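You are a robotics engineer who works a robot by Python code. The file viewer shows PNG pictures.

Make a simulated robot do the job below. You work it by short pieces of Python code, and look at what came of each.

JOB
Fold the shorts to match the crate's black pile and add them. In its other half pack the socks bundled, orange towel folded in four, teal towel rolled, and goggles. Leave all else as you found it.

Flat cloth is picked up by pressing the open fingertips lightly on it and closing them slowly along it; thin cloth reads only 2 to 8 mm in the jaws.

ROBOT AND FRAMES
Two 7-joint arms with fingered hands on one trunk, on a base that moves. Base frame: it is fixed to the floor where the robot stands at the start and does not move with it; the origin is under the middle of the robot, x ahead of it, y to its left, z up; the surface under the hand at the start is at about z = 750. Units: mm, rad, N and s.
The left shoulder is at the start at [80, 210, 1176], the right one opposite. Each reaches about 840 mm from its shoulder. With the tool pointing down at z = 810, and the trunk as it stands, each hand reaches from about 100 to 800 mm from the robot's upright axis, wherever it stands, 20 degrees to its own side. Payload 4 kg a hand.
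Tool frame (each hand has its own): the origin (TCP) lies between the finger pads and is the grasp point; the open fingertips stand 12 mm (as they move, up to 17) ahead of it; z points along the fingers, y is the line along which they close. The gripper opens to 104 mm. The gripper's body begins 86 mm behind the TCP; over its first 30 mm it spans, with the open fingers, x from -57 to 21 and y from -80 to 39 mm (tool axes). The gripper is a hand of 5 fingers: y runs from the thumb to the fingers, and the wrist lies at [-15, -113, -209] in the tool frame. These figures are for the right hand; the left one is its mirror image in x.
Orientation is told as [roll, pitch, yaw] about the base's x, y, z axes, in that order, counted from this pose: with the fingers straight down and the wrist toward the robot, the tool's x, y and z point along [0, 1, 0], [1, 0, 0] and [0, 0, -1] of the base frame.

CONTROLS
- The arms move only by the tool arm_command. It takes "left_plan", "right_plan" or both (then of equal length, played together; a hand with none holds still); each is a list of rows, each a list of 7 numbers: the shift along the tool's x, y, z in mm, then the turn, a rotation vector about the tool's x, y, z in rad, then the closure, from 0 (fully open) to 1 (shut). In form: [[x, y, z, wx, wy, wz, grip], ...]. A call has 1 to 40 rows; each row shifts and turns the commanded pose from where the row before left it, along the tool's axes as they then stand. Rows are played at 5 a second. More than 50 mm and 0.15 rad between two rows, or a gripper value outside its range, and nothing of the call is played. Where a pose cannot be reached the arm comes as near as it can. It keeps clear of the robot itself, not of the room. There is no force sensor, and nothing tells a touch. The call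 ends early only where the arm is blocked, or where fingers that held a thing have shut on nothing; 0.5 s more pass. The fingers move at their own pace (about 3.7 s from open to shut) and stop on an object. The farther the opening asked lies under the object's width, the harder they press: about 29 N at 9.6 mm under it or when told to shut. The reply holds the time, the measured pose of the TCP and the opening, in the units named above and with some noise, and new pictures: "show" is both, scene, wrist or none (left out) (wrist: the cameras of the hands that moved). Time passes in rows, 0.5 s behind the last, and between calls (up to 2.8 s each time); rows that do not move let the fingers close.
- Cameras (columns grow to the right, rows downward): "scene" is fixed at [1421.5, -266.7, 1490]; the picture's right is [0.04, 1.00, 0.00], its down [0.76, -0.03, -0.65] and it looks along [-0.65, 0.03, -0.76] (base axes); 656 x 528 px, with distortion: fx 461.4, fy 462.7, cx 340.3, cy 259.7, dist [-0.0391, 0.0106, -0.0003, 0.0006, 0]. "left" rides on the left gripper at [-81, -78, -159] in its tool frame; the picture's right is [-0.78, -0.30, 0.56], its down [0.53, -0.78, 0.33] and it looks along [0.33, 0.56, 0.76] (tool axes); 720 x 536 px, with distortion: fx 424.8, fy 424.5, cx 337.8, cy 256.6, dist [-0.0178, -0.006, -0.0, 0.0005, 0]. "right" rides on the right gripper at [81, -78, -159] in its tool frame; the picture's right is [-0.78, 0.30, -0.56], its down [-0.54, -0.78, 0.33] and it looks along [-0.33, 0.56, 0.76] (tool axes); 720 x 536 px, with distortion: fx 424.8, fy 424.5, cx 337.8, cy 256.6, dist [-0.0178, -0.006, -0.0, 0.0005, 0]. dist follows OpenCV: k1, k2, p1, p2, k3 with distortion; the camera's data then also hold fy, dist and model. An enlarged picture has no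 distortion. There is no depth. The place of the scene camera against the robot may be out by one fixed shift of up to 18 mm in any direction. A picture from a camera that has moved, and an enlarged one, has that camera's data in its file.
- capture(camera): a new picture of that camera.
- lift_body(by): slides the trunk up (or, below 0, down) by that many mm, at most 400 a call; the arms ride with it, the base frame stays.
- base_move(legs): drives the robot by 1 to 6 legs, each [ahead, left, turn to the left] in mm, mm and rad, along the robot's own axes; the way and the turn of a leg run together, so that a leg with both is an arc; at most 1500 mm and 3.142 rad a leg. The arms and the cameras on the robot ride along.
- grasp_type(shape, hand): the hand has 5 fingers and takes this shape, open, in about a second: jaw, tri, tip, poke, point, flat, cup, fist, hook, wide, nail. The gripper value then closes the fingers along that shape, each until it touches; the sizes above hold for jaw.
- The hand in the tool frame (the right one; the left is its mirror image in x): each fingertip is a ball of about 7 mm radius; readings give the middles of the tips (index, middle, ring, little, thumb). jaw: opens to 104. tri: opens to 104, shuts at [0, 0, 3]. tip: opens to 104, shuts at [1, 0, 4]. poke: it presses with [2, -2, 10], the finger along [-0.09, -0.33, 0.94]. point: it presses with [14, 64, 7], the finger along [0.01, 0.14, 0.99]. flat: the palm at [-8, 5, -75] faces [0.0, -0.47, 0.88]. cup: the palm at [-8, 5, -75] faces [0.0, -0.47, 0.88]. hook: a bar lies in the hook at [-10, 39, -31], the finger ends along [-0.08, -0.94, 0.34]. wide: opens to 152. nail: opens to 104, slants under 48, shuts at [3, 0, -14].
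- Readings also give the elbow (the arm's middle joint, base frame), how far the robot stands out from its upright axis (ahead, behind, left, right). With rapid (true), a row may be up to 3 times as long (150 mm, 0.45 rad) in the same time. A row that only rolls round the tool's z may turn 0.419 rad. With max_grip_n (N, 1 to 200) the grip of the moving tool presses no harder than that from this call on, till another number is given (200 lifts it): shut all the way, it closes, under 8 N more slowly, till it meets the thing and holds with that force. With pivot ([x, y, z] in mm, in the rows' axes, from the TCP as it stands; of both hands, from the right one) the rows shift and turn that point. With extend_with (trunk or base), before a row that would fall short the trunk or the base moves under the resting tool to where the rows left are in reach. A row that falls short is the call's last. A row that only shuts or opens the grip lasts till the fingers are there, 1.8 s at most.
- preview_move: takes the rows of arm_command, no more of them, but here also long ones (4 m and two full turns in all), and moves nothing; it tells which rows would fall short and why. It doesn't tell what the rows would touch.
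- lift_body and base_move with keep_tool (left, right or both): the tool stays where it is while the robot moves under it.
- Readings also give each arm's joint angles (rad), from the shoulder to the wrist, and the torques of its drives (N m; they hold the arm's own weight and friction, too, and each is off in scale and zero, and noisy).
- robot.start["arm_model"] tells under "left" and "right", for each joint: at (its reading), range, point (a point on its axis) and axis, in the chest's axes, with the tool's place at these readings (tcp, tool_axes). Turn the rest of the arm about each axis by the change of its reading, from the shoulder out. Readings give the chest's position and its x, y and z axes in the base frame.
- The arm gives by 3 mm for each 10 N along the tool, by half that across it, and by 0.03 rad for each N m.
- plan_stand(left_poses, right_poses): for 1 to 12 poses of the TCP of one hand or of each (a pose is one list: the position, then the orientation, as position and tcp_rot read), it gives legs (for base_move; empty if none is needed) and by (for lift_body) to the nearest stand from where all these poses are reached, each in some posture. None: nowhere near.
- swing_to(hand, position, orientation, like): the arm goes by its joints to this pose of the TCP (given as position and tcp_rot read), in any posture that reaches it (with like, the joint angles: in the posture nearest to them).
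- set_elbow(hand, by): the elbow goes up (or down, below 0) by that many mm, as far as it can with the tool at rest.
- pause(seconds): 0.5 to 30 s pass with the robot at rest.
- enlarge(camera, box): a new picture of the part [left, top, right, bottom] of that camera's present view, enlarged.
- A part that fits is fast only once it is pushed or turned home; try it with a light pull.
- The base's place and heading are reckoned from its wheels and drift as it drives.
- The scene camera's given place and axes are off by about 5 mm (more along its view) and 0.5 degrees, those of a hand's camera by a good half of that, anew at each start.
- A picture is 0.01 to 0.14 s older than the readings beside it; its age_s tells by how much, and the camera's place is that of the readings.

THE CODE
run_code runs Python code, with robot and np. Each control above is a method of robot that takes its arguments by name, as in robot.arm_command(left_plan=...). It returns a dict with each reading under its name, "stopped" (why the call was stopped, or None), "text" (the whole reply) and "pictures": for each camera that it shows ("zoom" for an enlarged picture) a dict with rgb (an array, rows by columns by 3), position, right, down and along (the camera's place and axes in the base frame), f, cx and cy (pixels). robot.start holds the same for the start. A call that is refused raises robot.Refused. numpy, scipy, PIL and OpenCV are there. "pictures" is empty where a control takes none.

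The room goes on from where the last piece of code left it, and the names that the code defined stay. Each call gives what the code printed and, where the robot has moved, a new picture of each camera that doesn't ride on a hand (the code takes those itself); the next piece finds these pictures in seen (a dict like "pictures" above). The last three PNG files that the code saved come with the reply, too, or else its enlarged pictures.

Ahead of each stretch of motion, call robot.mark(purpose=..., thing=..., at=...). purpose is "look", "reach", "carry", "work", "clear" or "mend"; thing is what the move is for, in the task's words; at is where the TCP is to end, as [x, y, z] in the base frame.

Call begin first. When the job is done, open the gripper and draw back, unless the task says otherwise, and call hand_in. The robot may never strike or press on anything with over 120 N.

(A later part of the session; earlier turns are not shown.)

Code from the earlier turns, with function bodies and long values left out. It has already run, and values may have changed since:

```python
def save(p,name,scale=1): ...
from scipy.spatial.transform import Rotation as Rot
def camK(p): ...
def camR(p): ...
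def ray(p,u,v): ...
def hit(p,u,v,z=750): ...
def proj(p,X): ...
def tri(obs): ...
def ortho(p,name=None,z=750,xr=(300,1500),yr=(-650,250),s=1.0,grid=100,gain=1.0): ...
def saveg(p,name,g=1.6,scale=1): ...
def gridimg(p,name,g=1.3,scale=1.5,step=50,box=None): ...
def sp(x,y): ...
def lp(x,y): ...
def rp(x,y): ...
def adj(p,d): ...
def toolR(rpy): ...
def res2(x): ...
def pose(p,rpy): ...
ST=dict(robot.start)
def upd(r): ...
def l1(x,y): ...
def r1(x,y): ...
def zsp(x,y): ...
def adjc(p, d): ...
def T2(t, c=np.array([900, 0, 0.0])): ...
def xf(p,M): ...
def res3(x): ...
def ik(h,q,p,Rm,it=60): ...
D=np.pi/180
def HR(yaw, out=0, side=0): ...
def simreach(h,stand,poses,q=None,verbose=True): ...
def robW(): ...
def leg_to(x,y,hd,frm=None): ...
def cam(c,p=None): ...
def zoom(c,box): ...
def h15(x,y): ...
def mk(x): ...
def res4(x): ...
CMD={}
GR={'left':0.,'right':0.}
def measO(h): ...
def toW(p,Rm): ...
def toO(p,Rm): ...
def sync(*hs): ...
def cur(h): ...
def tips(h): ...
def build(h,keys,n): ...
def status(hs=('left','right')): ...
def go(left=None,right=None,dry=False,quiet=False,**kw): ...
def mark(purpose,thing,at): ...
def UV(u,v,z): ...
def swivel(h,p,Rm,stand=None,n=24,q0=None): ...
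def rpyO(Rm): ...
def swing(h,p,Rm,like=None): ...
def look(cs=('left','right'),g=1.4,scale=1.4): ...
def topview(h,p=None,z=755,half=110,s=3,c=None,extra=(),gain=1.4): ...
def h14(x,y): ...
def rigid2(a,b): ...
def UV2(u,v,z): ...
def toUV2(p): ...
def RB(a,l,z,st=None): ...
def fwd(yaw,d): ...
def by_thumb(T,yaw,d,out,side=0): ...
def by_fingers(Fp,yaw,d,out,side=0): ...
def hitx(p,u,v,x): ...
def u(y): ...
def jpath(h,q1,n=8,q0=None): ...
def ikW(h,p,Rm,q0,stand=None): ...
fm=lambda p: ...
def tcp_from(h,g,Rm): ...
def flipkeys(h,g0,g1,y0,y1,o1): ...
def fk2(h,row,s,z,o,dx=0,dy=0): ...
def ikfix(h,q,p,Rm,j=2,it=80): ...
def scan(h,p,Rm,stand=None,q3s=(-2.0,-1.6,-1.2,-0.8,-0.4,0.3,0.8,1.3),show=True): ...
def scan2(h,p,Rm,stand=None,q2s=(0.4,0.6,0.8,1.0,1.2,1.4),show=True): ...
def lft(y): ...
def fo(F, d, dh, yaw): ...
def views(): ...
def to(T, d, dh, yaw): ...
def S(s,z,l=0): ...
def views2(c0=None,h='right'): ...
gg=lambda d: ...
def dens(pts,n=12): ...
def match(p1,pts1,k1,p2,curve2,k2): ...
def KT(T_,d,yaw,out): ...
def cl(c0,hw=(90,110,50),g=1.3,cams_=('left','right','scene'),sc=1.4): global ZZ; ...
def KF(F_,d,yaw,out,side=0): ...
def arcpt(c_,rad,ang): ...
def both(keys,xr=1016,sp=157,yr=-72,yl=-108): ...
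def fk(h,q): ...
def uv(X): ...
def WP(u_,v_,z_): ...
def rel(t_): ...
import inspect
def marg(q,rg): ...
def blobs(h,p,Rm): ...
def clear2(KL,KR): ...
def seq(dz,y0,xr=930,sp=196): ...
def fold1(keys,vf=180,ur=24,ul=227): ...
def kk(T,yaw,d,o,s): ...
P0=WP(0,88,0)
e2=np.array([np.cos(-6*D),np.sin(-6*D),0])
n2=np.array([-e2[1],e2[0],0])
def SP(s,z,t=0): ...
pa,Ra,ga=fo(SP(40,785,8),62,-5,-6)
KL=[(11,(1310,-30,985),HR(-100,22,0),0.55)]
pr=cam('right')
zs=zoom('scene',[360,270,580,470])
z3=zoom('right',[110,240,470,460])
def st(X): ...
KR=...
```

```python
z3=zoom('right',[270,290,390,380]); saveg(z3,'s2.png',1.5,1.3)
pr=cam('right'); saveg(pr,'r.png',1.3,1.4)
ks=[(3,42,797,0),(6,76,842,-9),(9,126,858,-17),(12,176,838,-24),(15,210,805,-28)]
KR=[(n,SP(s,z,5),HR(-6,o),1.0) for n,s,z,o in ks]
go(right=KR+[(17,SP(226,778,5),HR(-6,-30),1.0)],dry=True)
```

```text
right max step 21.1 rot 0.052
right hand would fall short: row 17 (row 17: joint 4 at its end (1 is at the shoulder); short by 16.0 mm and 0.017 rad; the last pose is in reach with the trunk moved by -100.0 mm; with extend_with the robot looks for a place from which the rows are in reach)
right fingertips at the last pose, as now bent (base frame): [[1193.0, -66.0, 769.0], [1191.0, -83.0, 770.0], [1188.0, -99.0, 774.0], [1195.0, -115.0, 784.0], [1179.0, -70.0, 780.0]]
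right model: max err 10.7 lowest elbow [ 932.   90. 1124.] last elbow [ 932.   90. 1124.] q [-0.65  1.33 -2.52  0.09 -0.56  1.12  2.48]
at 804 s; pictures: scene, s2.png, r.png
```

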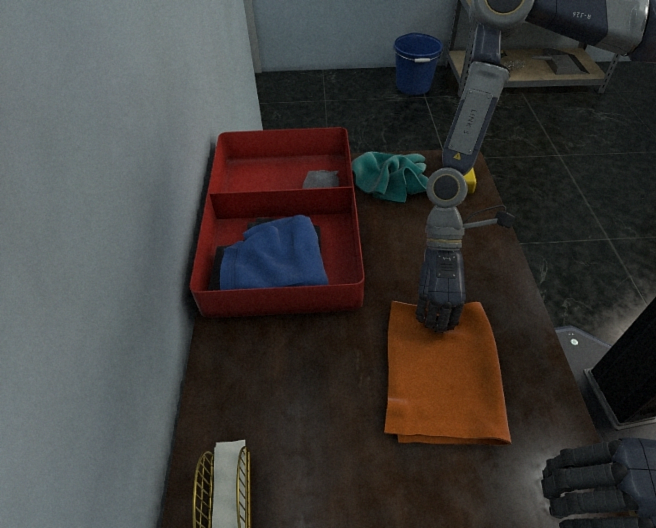

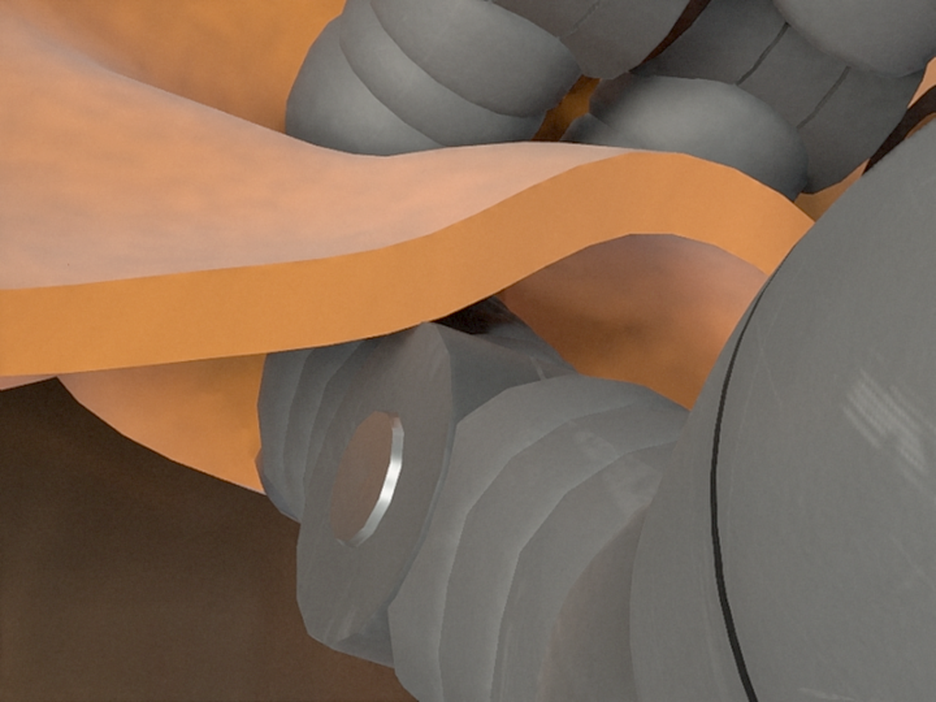

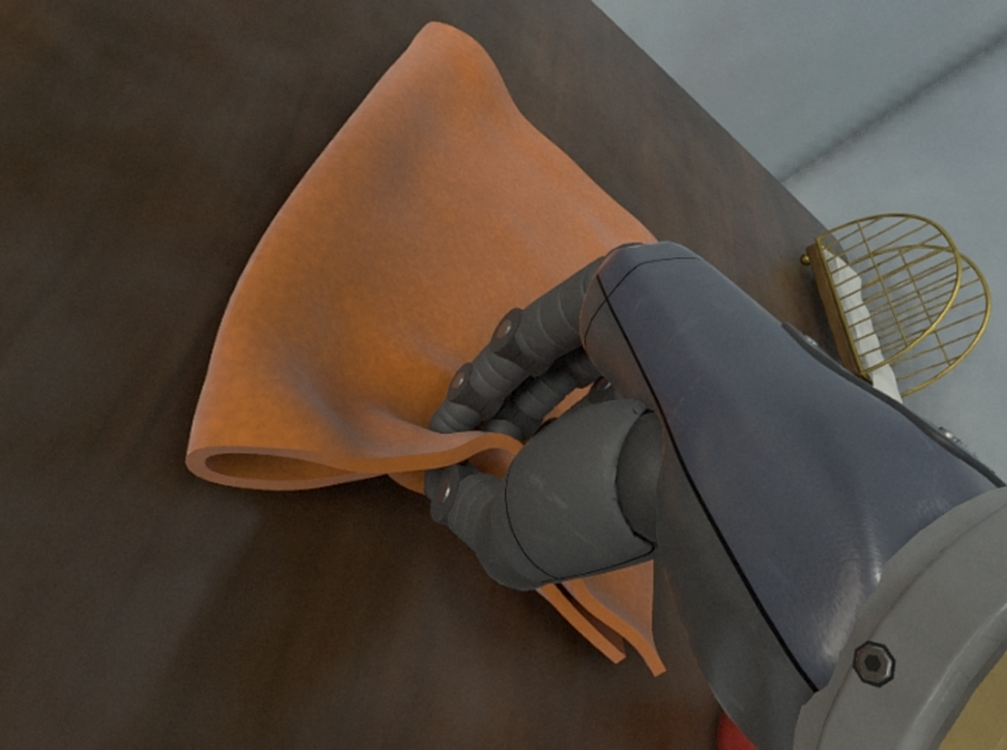

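```python
keepR=CMD['right']
mark('work','orange towel',SP(226,778,5))
r=upd(robot.lift_body(by=-100,keep_tool='right')); print(r['stopped']); sync(); CMD['right']=keepR if np.linalg.norm(keepR[0]-measO('right')[0])<4 else CMD['right']
status()
go(right=KR+[(17,SP(226,778,5),HR(-6,-30),1.0)],dry=True)
```

```text
None
left at [1308.3  -28.1  886.5] off [0. 0. 0.] rot off [0. 0. 0.] open 47.0 elbow [1438.  436. 1088.] q [ 1.63  1.59 -1.74  1.98  1.42 -0.38  0.13] tq [0.68, 7.92, 5.17, 0.93, -0.26, 1.3, -0.01]
   tips [[-5.6, 31.3, 4.5], [11.3, 31.4, 4.0], [28.7, 30.3, 0.2], [42.5, 32.0, -12.2], [0.4, -32.2, 3.4]] low z [887.  887.4 890.3 902.4 864.4]
right at [964.1 -66.  765.5] off [ 1.7 -0.1  1.3] rot off [-0.1 -0.3  0.1] open 8.4 elbow [ 645.   36. 1180.] q [ 0.38  1.87 -2.41  1.55  0.18  0.34  1.47] tq [0.12, 10.32, 3.82, -2.57, 0.07, -0.12, -0.04]
   tips [[6.4, 11.6, 4.3], [-11.2, 10.9, 3.6], [-26.6, 6.4, -0.8], [-42.3, 8.1, -12.4], [2.1, -4.9, 0.9]] low z [755.5 756.1 760.1 771.8 757.1]
t 806.4 chest z 1077.9
right max step 21.1 rot 0.052
every row is in reach
right fingertips at the last pose, as now bent (base frame): [[1192.0, -66.0, 768.0], [1190.0, -83.0, 769.0], [1187.0, -99.0, 775.0], [1193.0, -115.0, 785.0], [1179.0, -69.0, 780.0]]
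right model: max err 0.3 lowest elbow [ 932.   83. 1081.] last elbow [ 932.   83. 1081.] q [-0.64  1.52 -2.53  0.15 -0.54  1.31  2.51]
at 806 s; pictures: scene
```

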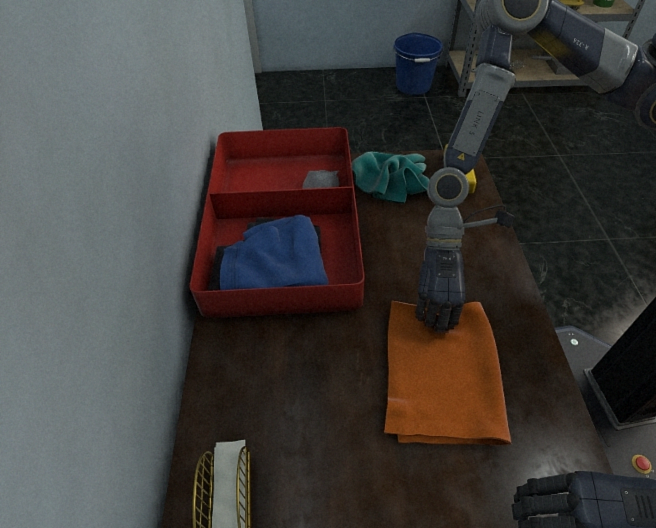

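```python
ks=[(3,42,797,0,0),(6,76,842,-8,0),(9,126,858,-15,-2),(12,174,840,-21,-4),(15,206,808,-25,-5)]
KR=[(n,SP(s,z,5),HR(-6,o,sd),1.0) for n,s,z,o,sd in ks]
print(min(c[0] for c in clear2([(15,None,None,None)],KR)))
go(right=KR)
ps=cam('scene'); pr=cam('right'); pl=cam('left')
zs=zoom('scene',[360,300,580,480]); saveg(zs,'s.png',1.3,1.5); saveg(pr,'r.png',1.3,1.4); saveg(pl,'l.png',1.3,1.2)
```

```text
82
right at [1135.8  -83.   807.7] off [ 0.9  1.  -0.3] rot off [-0.2 -0.2  0.4] open 5.5 elbow [ 855.   39. 1136.] q [-0.36  1.72 -2.16  0.74 -1.03  1.07  2.78] tq [0.5, 15.93, 4.33, -4.14, 0.01, -0.66, 0.04]
   tips [[5.8, 11.5, 4.0], [-11.5, 9.2, 3.9], [-26.6, 4.8, -0.1], [-43.6, 7.1, -11.8], [1.0, -5.2, 0.2]] low z [791.8 794.4 801.2 812.3 802.6]
t 811.4 chest z 1080.2
at 811 s; pictures: scene, s.png, r.png, l.png
```

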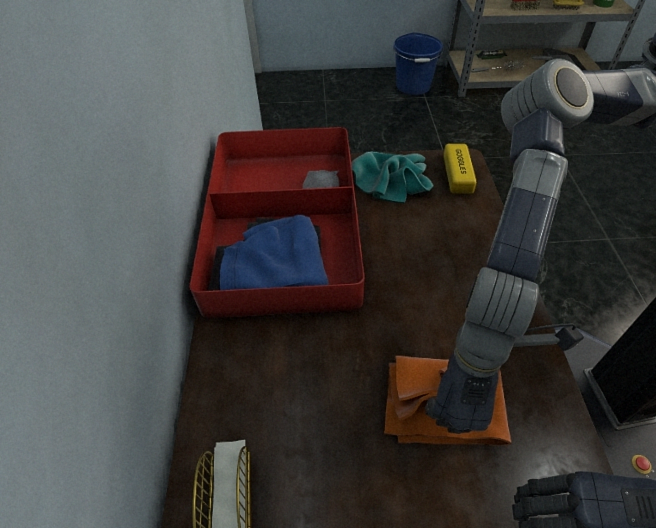

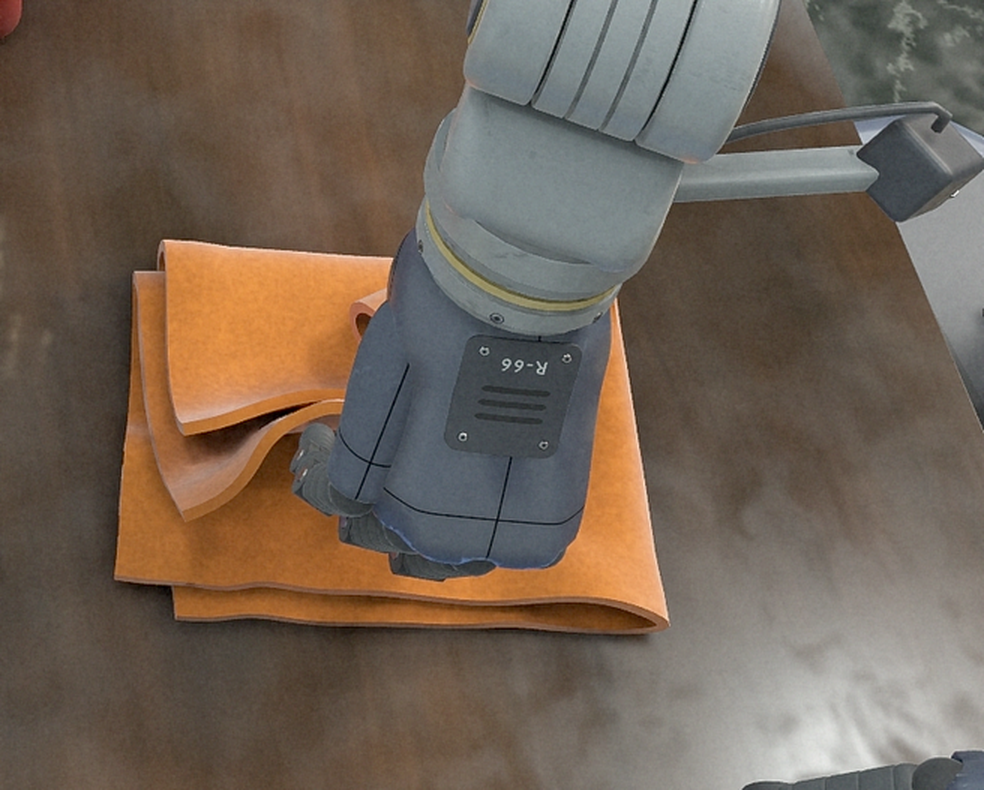

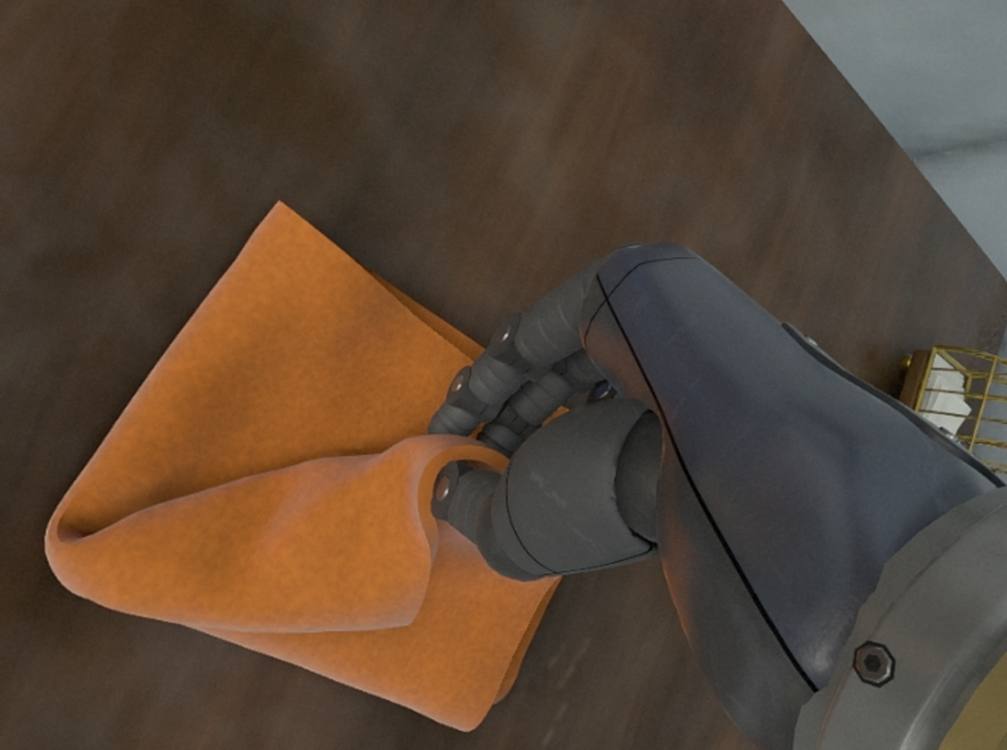

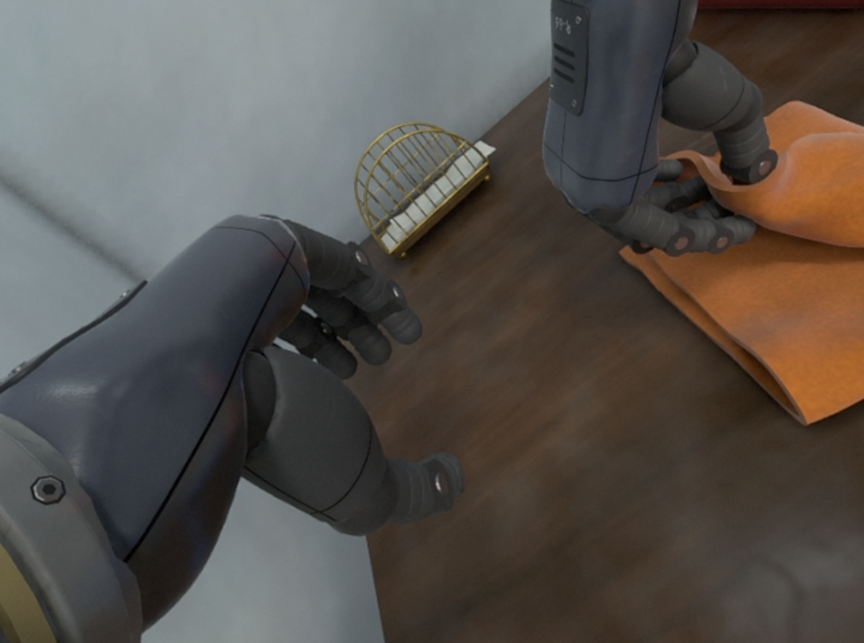

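```python
z3=zoom('right',[220,280,440,470]); saveg(z3,'s1.png',1.5,1.3)
z4=zoom('left',[500,60,720,225]); saveg(z4,'s2.png',1.5,1.3)
z5=zoom('scene',[380,345,470,435]); saveg(z5,'s3.png',1.5,1.5)
print('fold far',st(hit(zs,162/1.5,243/1.5,770)),st(hit(pr,470/1.4,730/1.4,765)),'fold near',st(hit(pr,47/1.4,545/1.4,768)))
print('ear',st(tri([(zs,352/1.5,318/1.5),(pr,410/1.4,625/1.4)])[0]))
```

```text
fold far [116.7 -84.3 770. ] [115.7 -85.9 765. ] fold near [123.8  93.  768. ]
ear [153.6 -16.1 790.8]
at 811 s; pictures: s1.png, s2.png, s3.png
```

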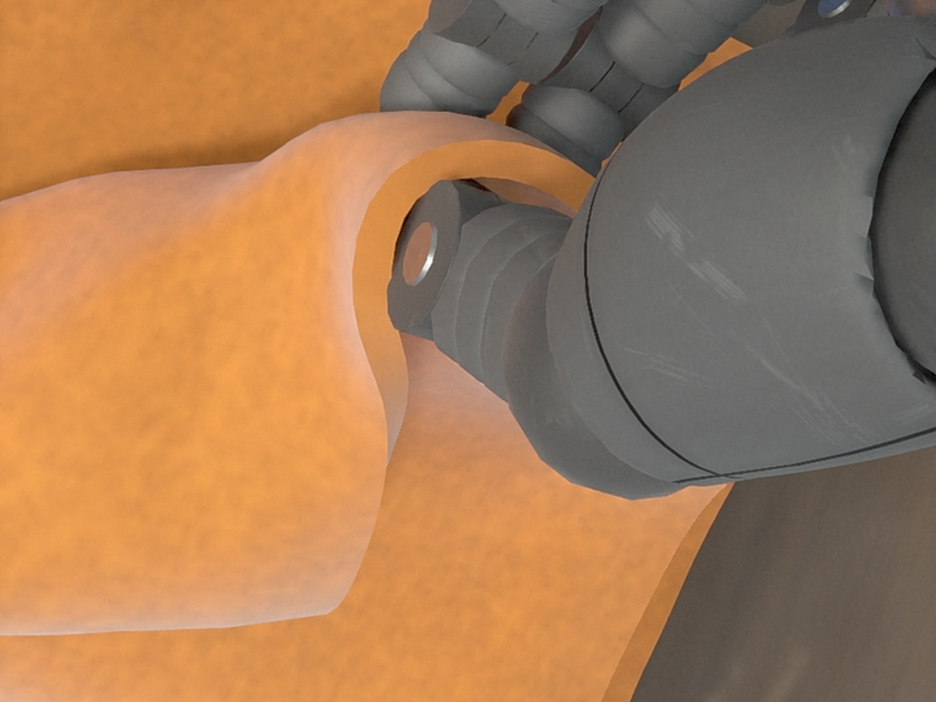

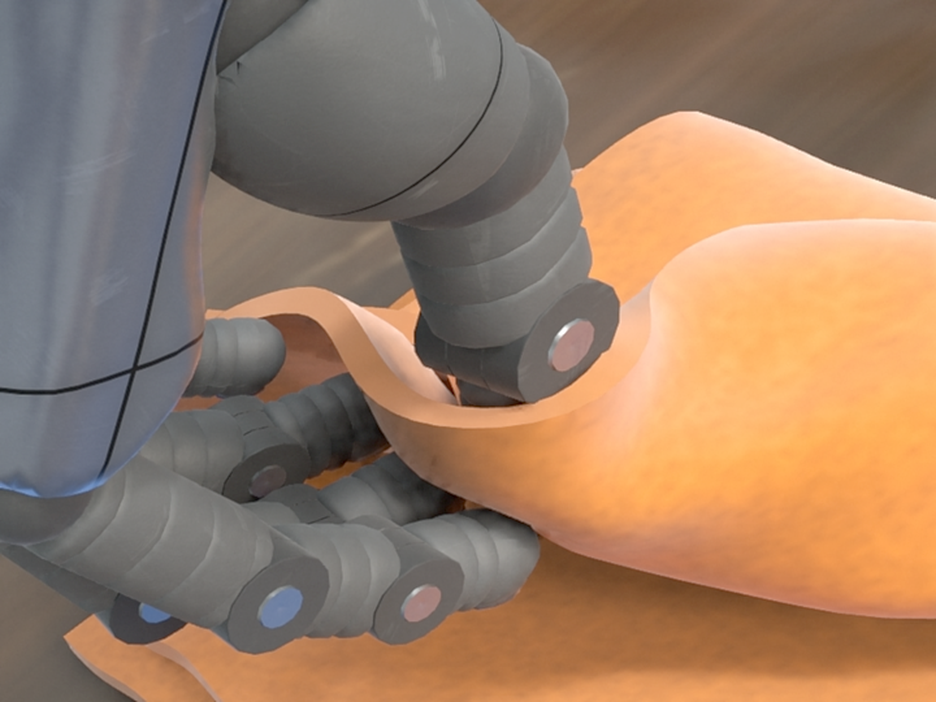

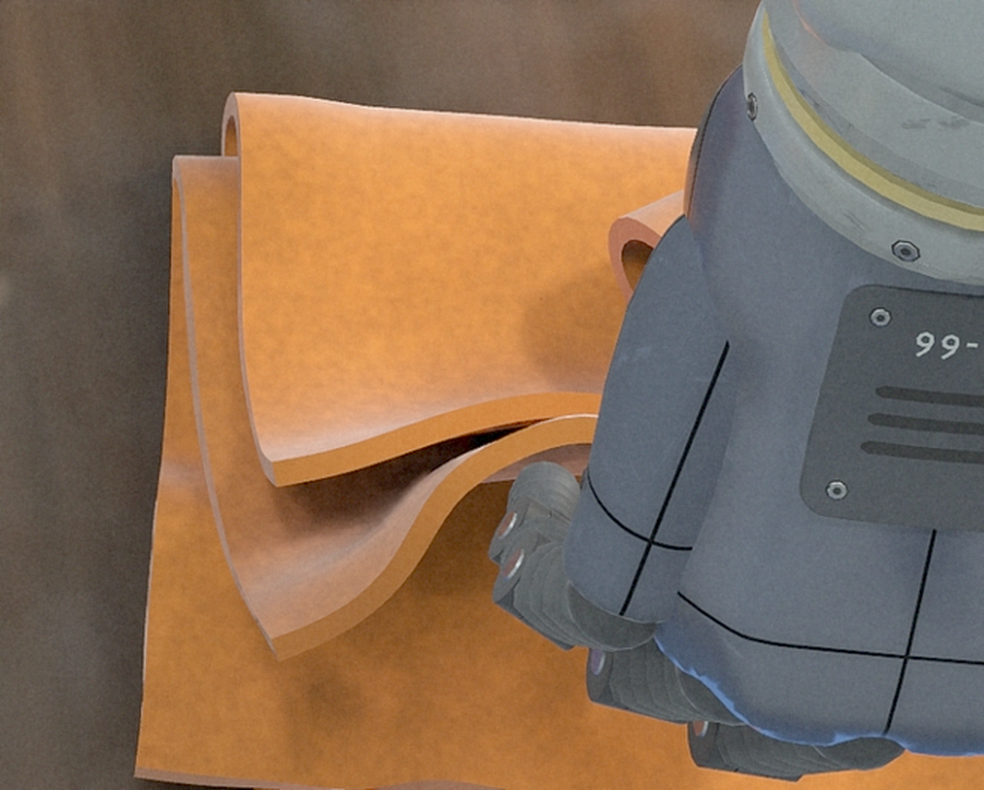

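```python
print(st(tips('right')[4]))
T_=SP(217,773,6)
KR=[(4,by_thumb(T_,-14,17,-14,0)[0],HR(-14,-14,0),1.0),(12,*by_thumb(T_+[0,0,-1],-18,58,14,0))]
go(right=KR,dry=True)
go(right=KR,max_grip_n=200)
ps=cam('scene'); pr=cam('right'); pl=cam('left')
zs=zoom('scene',[360,300,580,480]); saveg(zs,'s.png',1.3,1.5); saveg(pr,'r.png',1.3,1.4); saveg(pl,'l.png',1.3,1.2)
```

```text
[202.    7.3 809.6]
right max step 13.3 rot 0.062
every row is in reach
right fingertips at the last pose, as now bent (base frame): [[1213.0, -75.0, 781.0], [1207.0, -91.0, 781.0], [1198.0, -105.0, 784.0], [1192.0, -120.0, 796.0], [1196.0, -75.0, 780.0]]
right model: max err 0.0 lowest elbow [ 836.   27. 1110.] last elbow [ 768.   11. 1115.] q [-0.04  1.64 -2.19  1.18 -1.07  0.15  2.97]
right at [1172.9  -91.8  782.3] off [0.9 0.9 0.4] rot off [0.  0.  0.1] open 48.2 elbow [ 767.   11. 1118.] q [-0.05  1.66 -2.2   1.18 -1.13  0.15  3.04] tq [-0.01, 13.48, 5.48, -2.61, 0.06, -1.44, 0.03]
   tips [[6.1, 29.4, 4.4], [-10.2, 28.5, 3.7], [-28.1, 30.3, 0.4], [-41.7, 31.6, -11.2], [-0.6, -35.5, 3.1]] low z [778.1 778.6 782.2 793.8 763.7]
t 814.2 chest z 1080.2
at 814 s; pictures: scene, s.png, r.png, l.png
```

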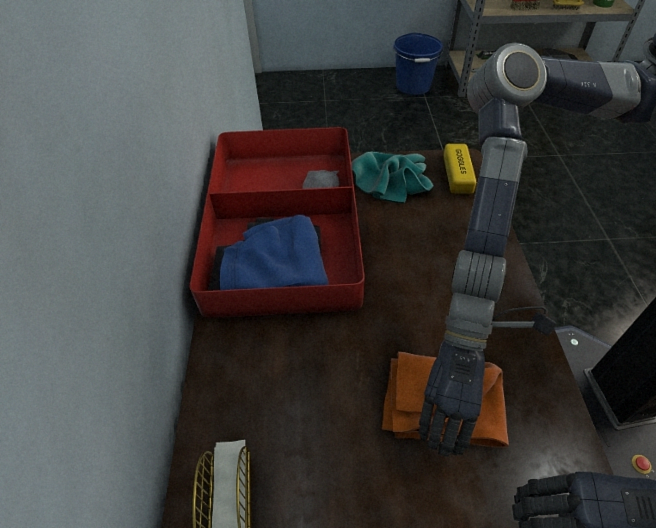

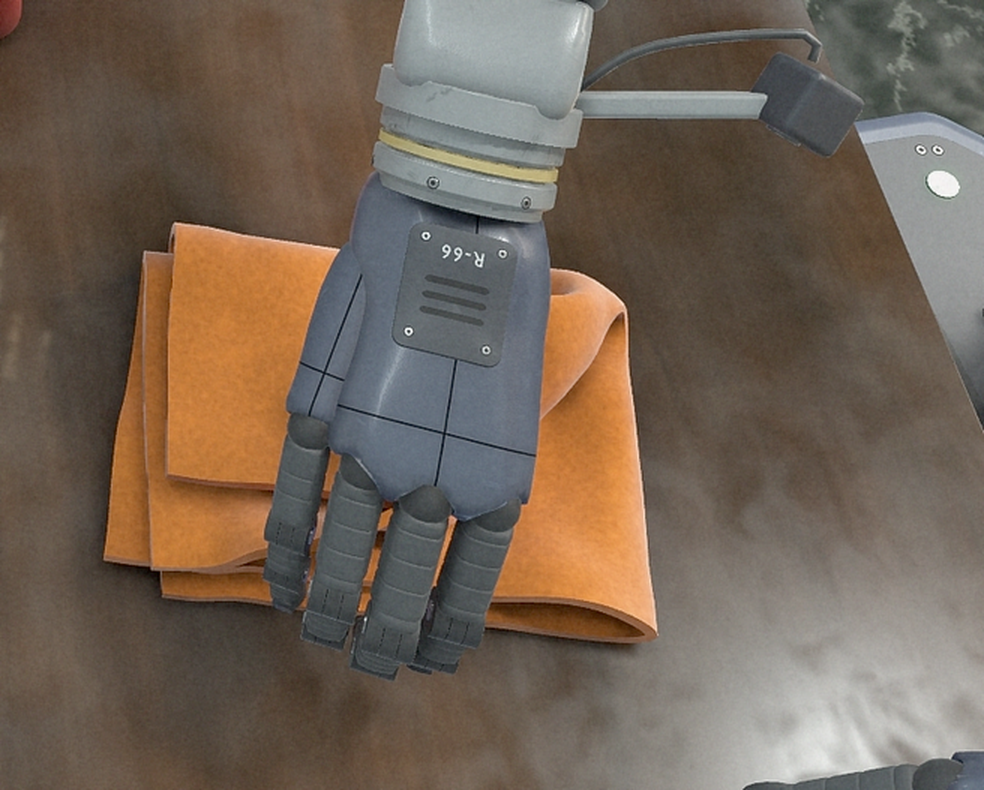

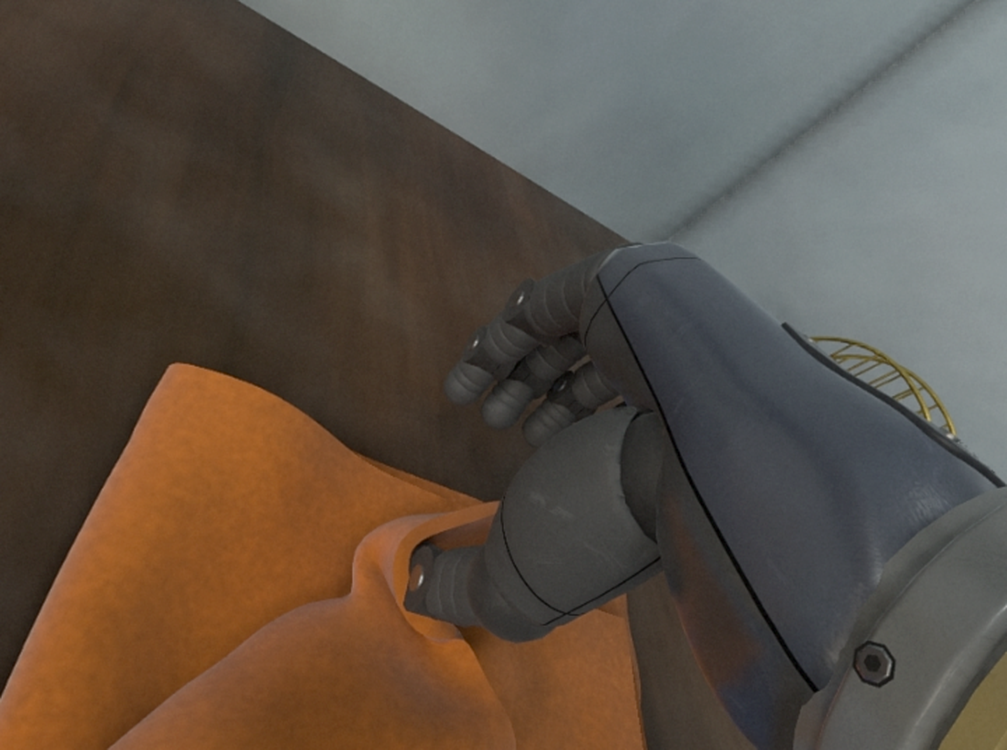

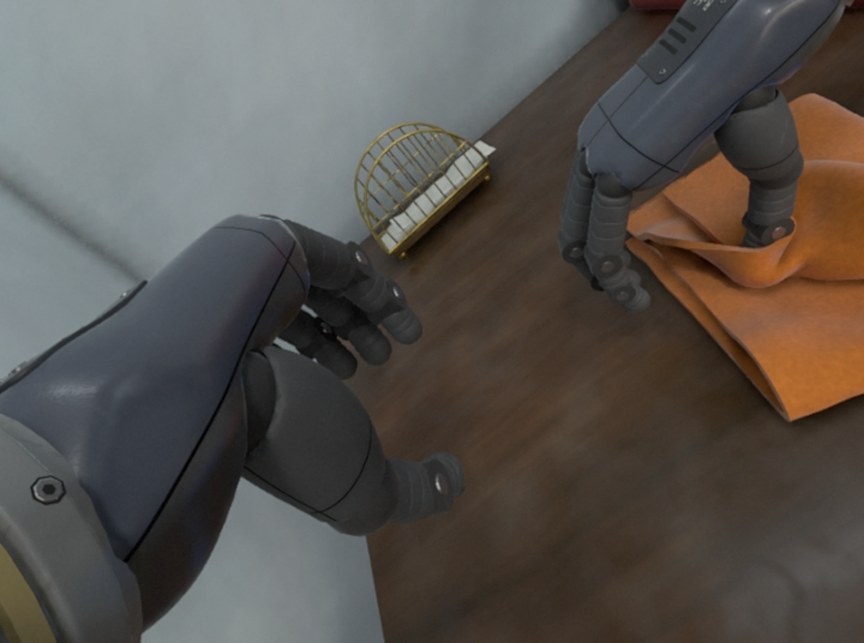

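```python
KR=[(3,*by_thumb(T_+[0,2,45],-22,58,14,0)),(9,(1085,-150,880),HR(-50,16,0),0.55)]
go(right=KR,dry=True)
mark('mend','orange towel',(1085,-150,880))
go(right=KR)
ps=cam('scene'); pr=cam('right'); pl=cam('left')
zs=zoom('scene',[370,330,530,460]); saveg(zs,'s.png',1.3,1.5); saveg(pr,'r.png',1.3,1.4); saveg(pl,'l.png',1.3,1.2)
```

```text
right max step 28.1 rot 0.082
right hand would fall short: row 4, 5, 6, 7, 8, 9 (row 4: the arm would meet the robot's body; short by 5.0 mm and 0.035 rad; another posture of the arm reaches the last pose; with extend_with the robot looks for a place from which the rows are in reach)
right fingertips at the last pose, as now bent (base frame): [[1139.0, -155.0, 884.0], [1126.0, -166.0, 884.0], [1113.0, -177.0, 889.0], [1101.0, -185.0, 900.0], [1094.0, -115.0, 868.0]]
right model: max err 53.6 lowest elbow [ 777.   17. 1144.] last elbow [ 722.   33. 1202.] q [ 0.12  1.93 -2.39  1.35 -0.55 -0.05  2.97]
!! None {'right hand out of reach, approached as far as the arm can': "row 4 (row 4: the arm would meet the robot's body; short by 5.0 mm and 0.035 rad)"}
right at [1170.2  -92.3  834.1] off [ 85.2  57.7 -45.9] rot off [ 1.1  1.4 25.4] open 44.1 elbow [ 804.   44. 1208.] q [-0.19  1.96 -2.51  1.31 -0.67  0.    3.03] tq [0.28, 13.46, 4.78, -5.51, 0.01, -1.64, -0.01]
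   tips [[6.1, 29.4, 4.4], [-10.2, 28.5, 3.7], [-28.1, 30.3, 0.4], [-41.7, 31.6, -11.2], [-0.1, -29.8, 3.6]] low z [830.1 830.5 834.1 845.7 816.3]
t 815.6 chest z 1080.2
at 816 s; pictures: scene, s.png, r.png, l.png
```

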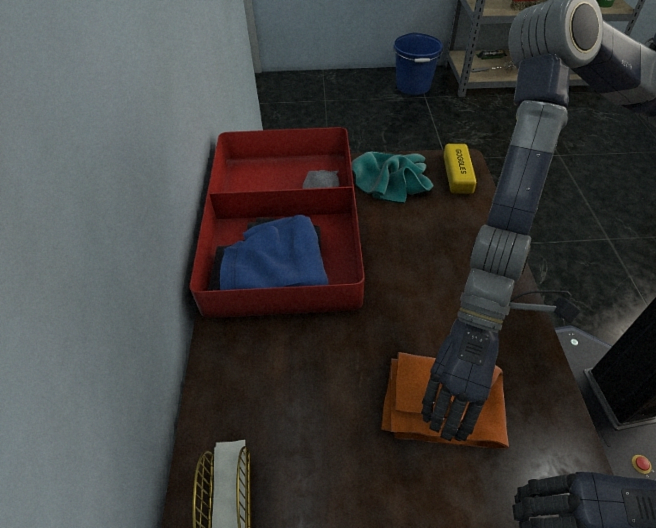

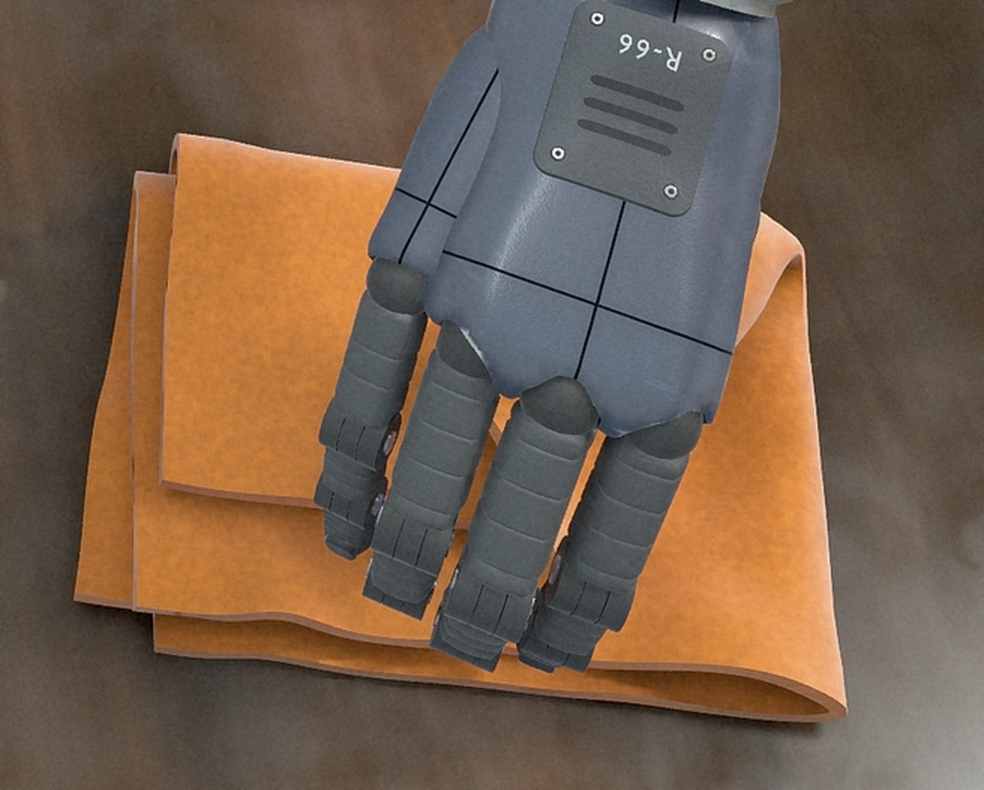

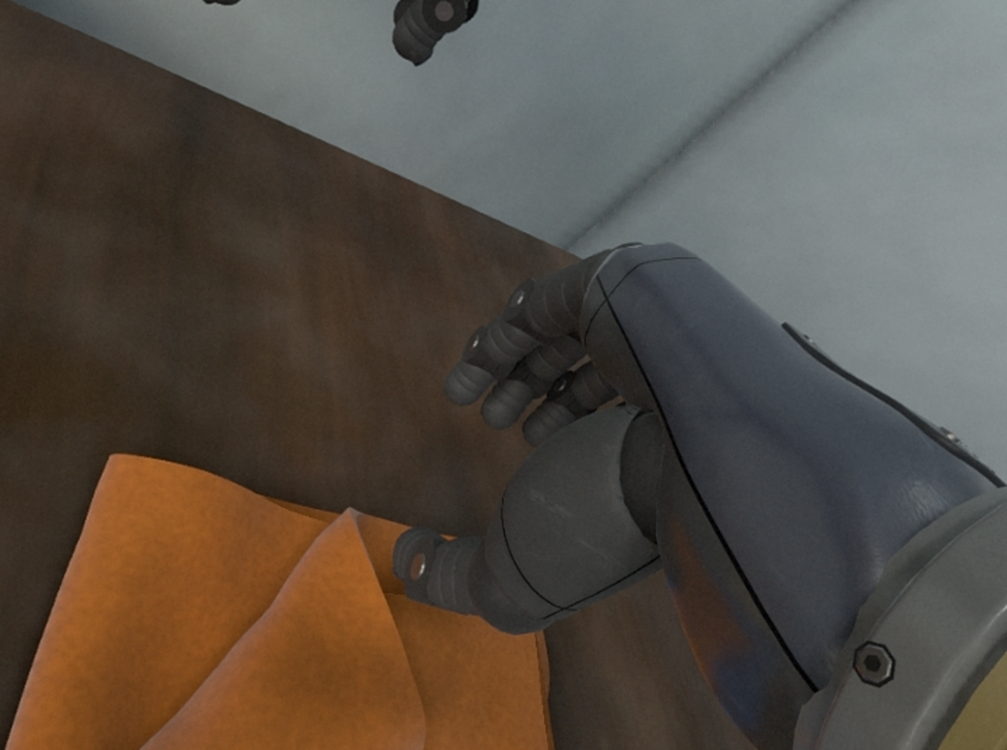

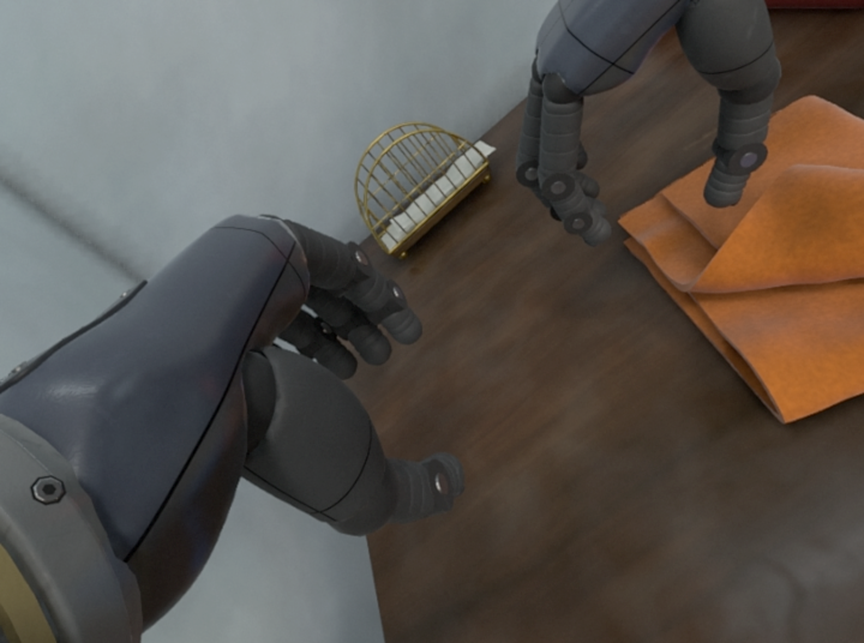

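```python
sync('right'); GR['right']=0.577
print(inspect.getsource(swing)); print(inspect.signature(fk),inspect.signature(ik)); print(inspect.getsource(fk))
k=1.5
for nm,a,b,z_ in (('outer corner',162,487,772),('inner corner',135,608,765),('2nd corner',75,600,758),('bottom corner',155,652,754),('near bottom',846,713,760),('fold far outer',178,135,772),('fold far inner',135,172,765),('fold near',803,250,770)): print(nm,st(hit(zs,a/k,b/k,z_)))
print('apex',st(tri([(pr,350/1.4,509/1.4),(pl,690/1.2,290/1.2)])[0]))
```

```text
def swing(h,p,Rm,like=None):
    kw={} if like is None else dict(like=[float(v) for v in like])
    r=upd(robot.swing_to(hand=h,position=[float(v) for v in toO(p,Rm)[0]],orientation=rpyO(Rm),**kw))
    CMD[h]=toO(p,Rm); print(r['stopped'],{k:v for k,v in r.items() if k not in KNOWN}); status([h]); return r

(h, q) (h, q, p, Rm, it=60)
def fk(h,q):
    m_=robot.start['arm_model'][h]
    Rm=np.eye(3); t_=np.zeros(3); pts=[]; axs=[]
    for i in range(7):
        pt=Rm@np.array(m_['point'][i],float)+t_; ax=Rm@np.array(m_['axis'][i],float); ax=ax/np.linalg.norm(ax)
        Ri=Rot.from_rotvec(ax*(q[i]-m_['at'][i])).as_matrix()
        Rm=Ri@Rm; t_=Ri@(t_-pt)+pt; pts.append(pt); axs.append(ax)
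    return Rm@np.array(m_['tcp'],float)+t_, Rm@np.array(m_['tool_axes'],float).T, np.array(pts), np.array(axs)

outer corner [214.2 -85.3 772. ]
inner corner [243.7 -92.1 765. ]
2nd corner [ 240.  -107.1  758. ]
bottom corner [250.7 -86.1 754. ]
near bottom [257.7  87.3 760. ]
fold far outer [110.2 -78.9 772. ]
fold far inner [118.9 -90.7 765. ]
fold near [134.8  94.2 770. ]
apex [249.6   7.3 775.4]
at 816 s; pictures: none, as the robot has not moved
```

```python
def fkW(h,q):
    x,y,hd,zc=robW(); Rb=Rot.from_euler('z',hd*D).as_matrix(); o=np.array([x,y,zc])
    p,Rm,pts,_=fk(h,q); return Rb@p+o,Rb@Rm,pts@Rb.T+o
q0=np.array(ST['right_joint angles'])
pt,Rt,gt=by_thumb(SP(20,850,0),-14,62,30,0)
for like in ([0.6,1.5,-1.3,1.7,1.6,-0.8,-0.3],[0.6,1.3,-1.2,1.7,1.9,-0.6,-0.6]):
    q1,e,el=ikW('right',pt,Rt,like); print(pt.round(),q1.round(2),round(e,1),el.round())
    for a in np.linspace(0,1,8):
        p,Rm,pts=fkW('right',q0+(q1-q0)*a); print('  ',p.round(),'lowest',round(min(c[2]-r_ for c,r_ in blobs('right',p,Rm))),'elbow',pts[3].round())
for o_ in (45,55):
    p_,R_,g_=by_thumb(SP(150,757,0),-10,55,o_,0); q2,e,el=ikW('right',p_,R_,q1); print(o_,q2.round(2),round(e,1),el.round(),[round(c[2]-r_) for c,r_ in blobs('right',p_,R_)])
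```

```text
[974. -76. 868.] [ 0.9   1.06 -1.46  1.71  1.73 -0.72 -0.71] 0.0 [537. 135. 933.]
   [1172.  -90.  837.] lowest 828 elbow [ 807.   47. 1209.]
   [1157.  -92.  819.] lowest 810 elbow [ 766.   23. 1172.]
   [1131. -108.  809.] lowest 799 elbow [ 719.   12. 1132.]
   [1092. -123.  797.] lowest 788 elbow [ 671.   14. 1091.]
   [1050. -124.  788.] lowest 778 elbow [ 626.   29. 1050.]
   [1016. -110.  790.] lowest 781 elbow [ 586.   56. 1009.]
   [993. -90. 815.] lowest 805 elbow [556.  92. 970.]
   [974. -76. 868.] lowest 858 elbow [537. 135. 933.]
[974. -76. 868.] [ 0.9   1.1  -1.49  1.71  1.77 -0.69 -0.72] 0.1 [532. 132. 943.]
   [1172.  -90.  837.] lowest 828 elbow [ 807.   47. 1209.]
   [1155.  -93.  819.] lowest 810 elbow [ 766.   24. 1173.]
   [1127. -109.  808.] lowest 799 elbow [ 719.   13. 1135.]
   [1088. -123.  797.] lowest 788 elbow [ 671.   14. 1096.]
   [1046. -124.  787.] lowest 778 elbow [ 625.   28. 1057.]
   [1013. -110.  790.] lowest 781 elbow [ 585.   54. 1018.]
   [991. -90. 815.] lowest 806 elbow [553.  90. 980.]
   [974. -76. 868.] lowest 859 elbow [532. 132. 943.]
45 [ 0.5   0.67 -1.26  1.28  2.03 -0.62 -1.45] 0.0 [649. 144. 843.] [768, 773, 790, 794, 794, 797, 796, 806, 826, 764]
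55 [ 0.47  0.55 -1.12  1.19  2.22 -0.75 -1.76] 0.0 [666. 173. 821.] [770, 775, 788, 785, 774, 767, 759, 779, 796, 756]
at 816 s; pictures: none, as the robot has not moved
```

```python
for P_,yw,o_ in (((960,-90,940),-14,30),((960,-90,980),-25,25),((1000,-90,960),-30,15),((1000,-100,940),-45,20),((980,-100,1000),-14,35)):
    Rt=HR(yw,o_)
    for like in ([0.6,1.5,-1.3,1.7,1.6,-0.8,-0.3],[0.4,1.8,-1.7,1.7,1.6,-0.8,0.3]):
        q1,e,el=ikW('right',P_,Rt,like)
        L_=[fkW('right',q0+(q1-q0)*a) for a in np.linspace(0,1,12)]
        lows=[min(c[2]-r_ for c,r_ in blobs('right',p,Rm)) for p,Rm,_ in L_]; i=int(np.argmin(lows))
        print(P_,yw,q1.round(2),round(e,1),el.round(),'lowest',round(lows[i]),L_[i][0].round())
```

```text
(960, -90, 940) -14 [ 0.87  1.21 -1.3   1.7   1.82 -0.84 -0.61] 0.1 [531. 115. 969.] lowest 828 [1172.  -90.  837.]
(960, -90, 940) -14 [ 0.9   1.34 -1.43  1.7   1.98 -0.71 -0.68] 0.1 [ 516.  112. 1009.] lowest 828 [1172.  -90.  837.]
(960, -90, 980) -25 [ 0.86  1.43 -1.3   1.82  1.59 -0.79 -0.1 ] 0.0 [ 521.  101. 1033.] lowest 828 [1172.  -90.  837.]
(960, -90, 980) -25 [ 0.9   1.62 -1.46  1.82  1.78 -0.59 -0.14] 0.2 [ 510.  107. 1095.] lowest 828 [1172.  -90.  837.]
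(1000, -90, 960) -30 [ 0.65  1.58 -1.39  1.75  1.43 -0.85  0.24] 0.0 [ 565.   59. 1082.] lowest 828 [1172.  -90.  837.]
(1000, -90, 960) -30 [ 0.67  1.8  -1.57  1.75  1.59 -0.64  0.26] 0.0 [ 564.   69. 1148.] lowest 828 [1172.  -90.  837.]
(1000, -100, 940) -45 [ 0.64  1.48 -1.44  1.88  0.91 -0.91  0.75] 0.0 [ 569.   58. 1051.] lowest 828 [1172.  -90.  837.]
(1000, -100, 940) -45 [ 0.64  1.8  -1.67  1.88  0.95 -0.65  1.02] 0.0 [ 572.   64. 1151.] lowest 828 [1172.  -90.  837.]
(980, -100, 1000) -14 [ 0.79  1.27 -1.19  1.67  1.87 -0.82 -0.56] 0.0 [543.  95. 987.] lowest 828 [1172.  -90.  837.]
(980, -100, 1000) -14 [ 0.83  1.38 -1.3   1.67  2.01 -0.72 -0.62] 0.0 [ 529.   95. 1020.] lowest 828 [1172.  -90.  837.]
at 816 s; pictures: none, as the robot has not moved
```

```python
Rt=HR(-16,30); P_=np.array([955,-90,950.])
q1,e,el=ikW('right',P_,Rt,[0.87,1.3,-1.35,1.7,1.85,-0.78,-0.55])
mark('mend','orange towel',P_)
swing('right',P_,Rt,like=q1)
ps=cam('scene'); pr=cam('right'); pl=cam('left')
zs=zoom('scene',[370,330,530,460]); saveg(zs,'s.png',1.3,1.5); saveg(pr,'r.png',1.3,1.4); saveg(pl,'l.png',1.3,1.2)
```

```text
None {}
right at [954.6 -90.  950.2] off [-0.4 -0.   0.2] rot off [ 0.1  0.3 -0.1] open 44.1 elbow [ 512.  114. 1002.] q [ 0.91  1.33 -1.37  1.75  1.88 -0.74 -0.55] tq [0.71, 9.64, 7.72, 1.72, 0.34, 1.48, 0.06]
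   tips [[6.1, 29.4, 4.4], [-10.2, 28.5, 3.7], [-28.1, 30.3, 0.4], [-41.7, 31.6, -11.2], [-0.1, -29.8, 3.6]] low z [953.9 954.1 957.9 968.6 925.3]
t 820.0 chest z 1078.2
at 820 s; pictures: scene, s.png, r.png, l.png
```

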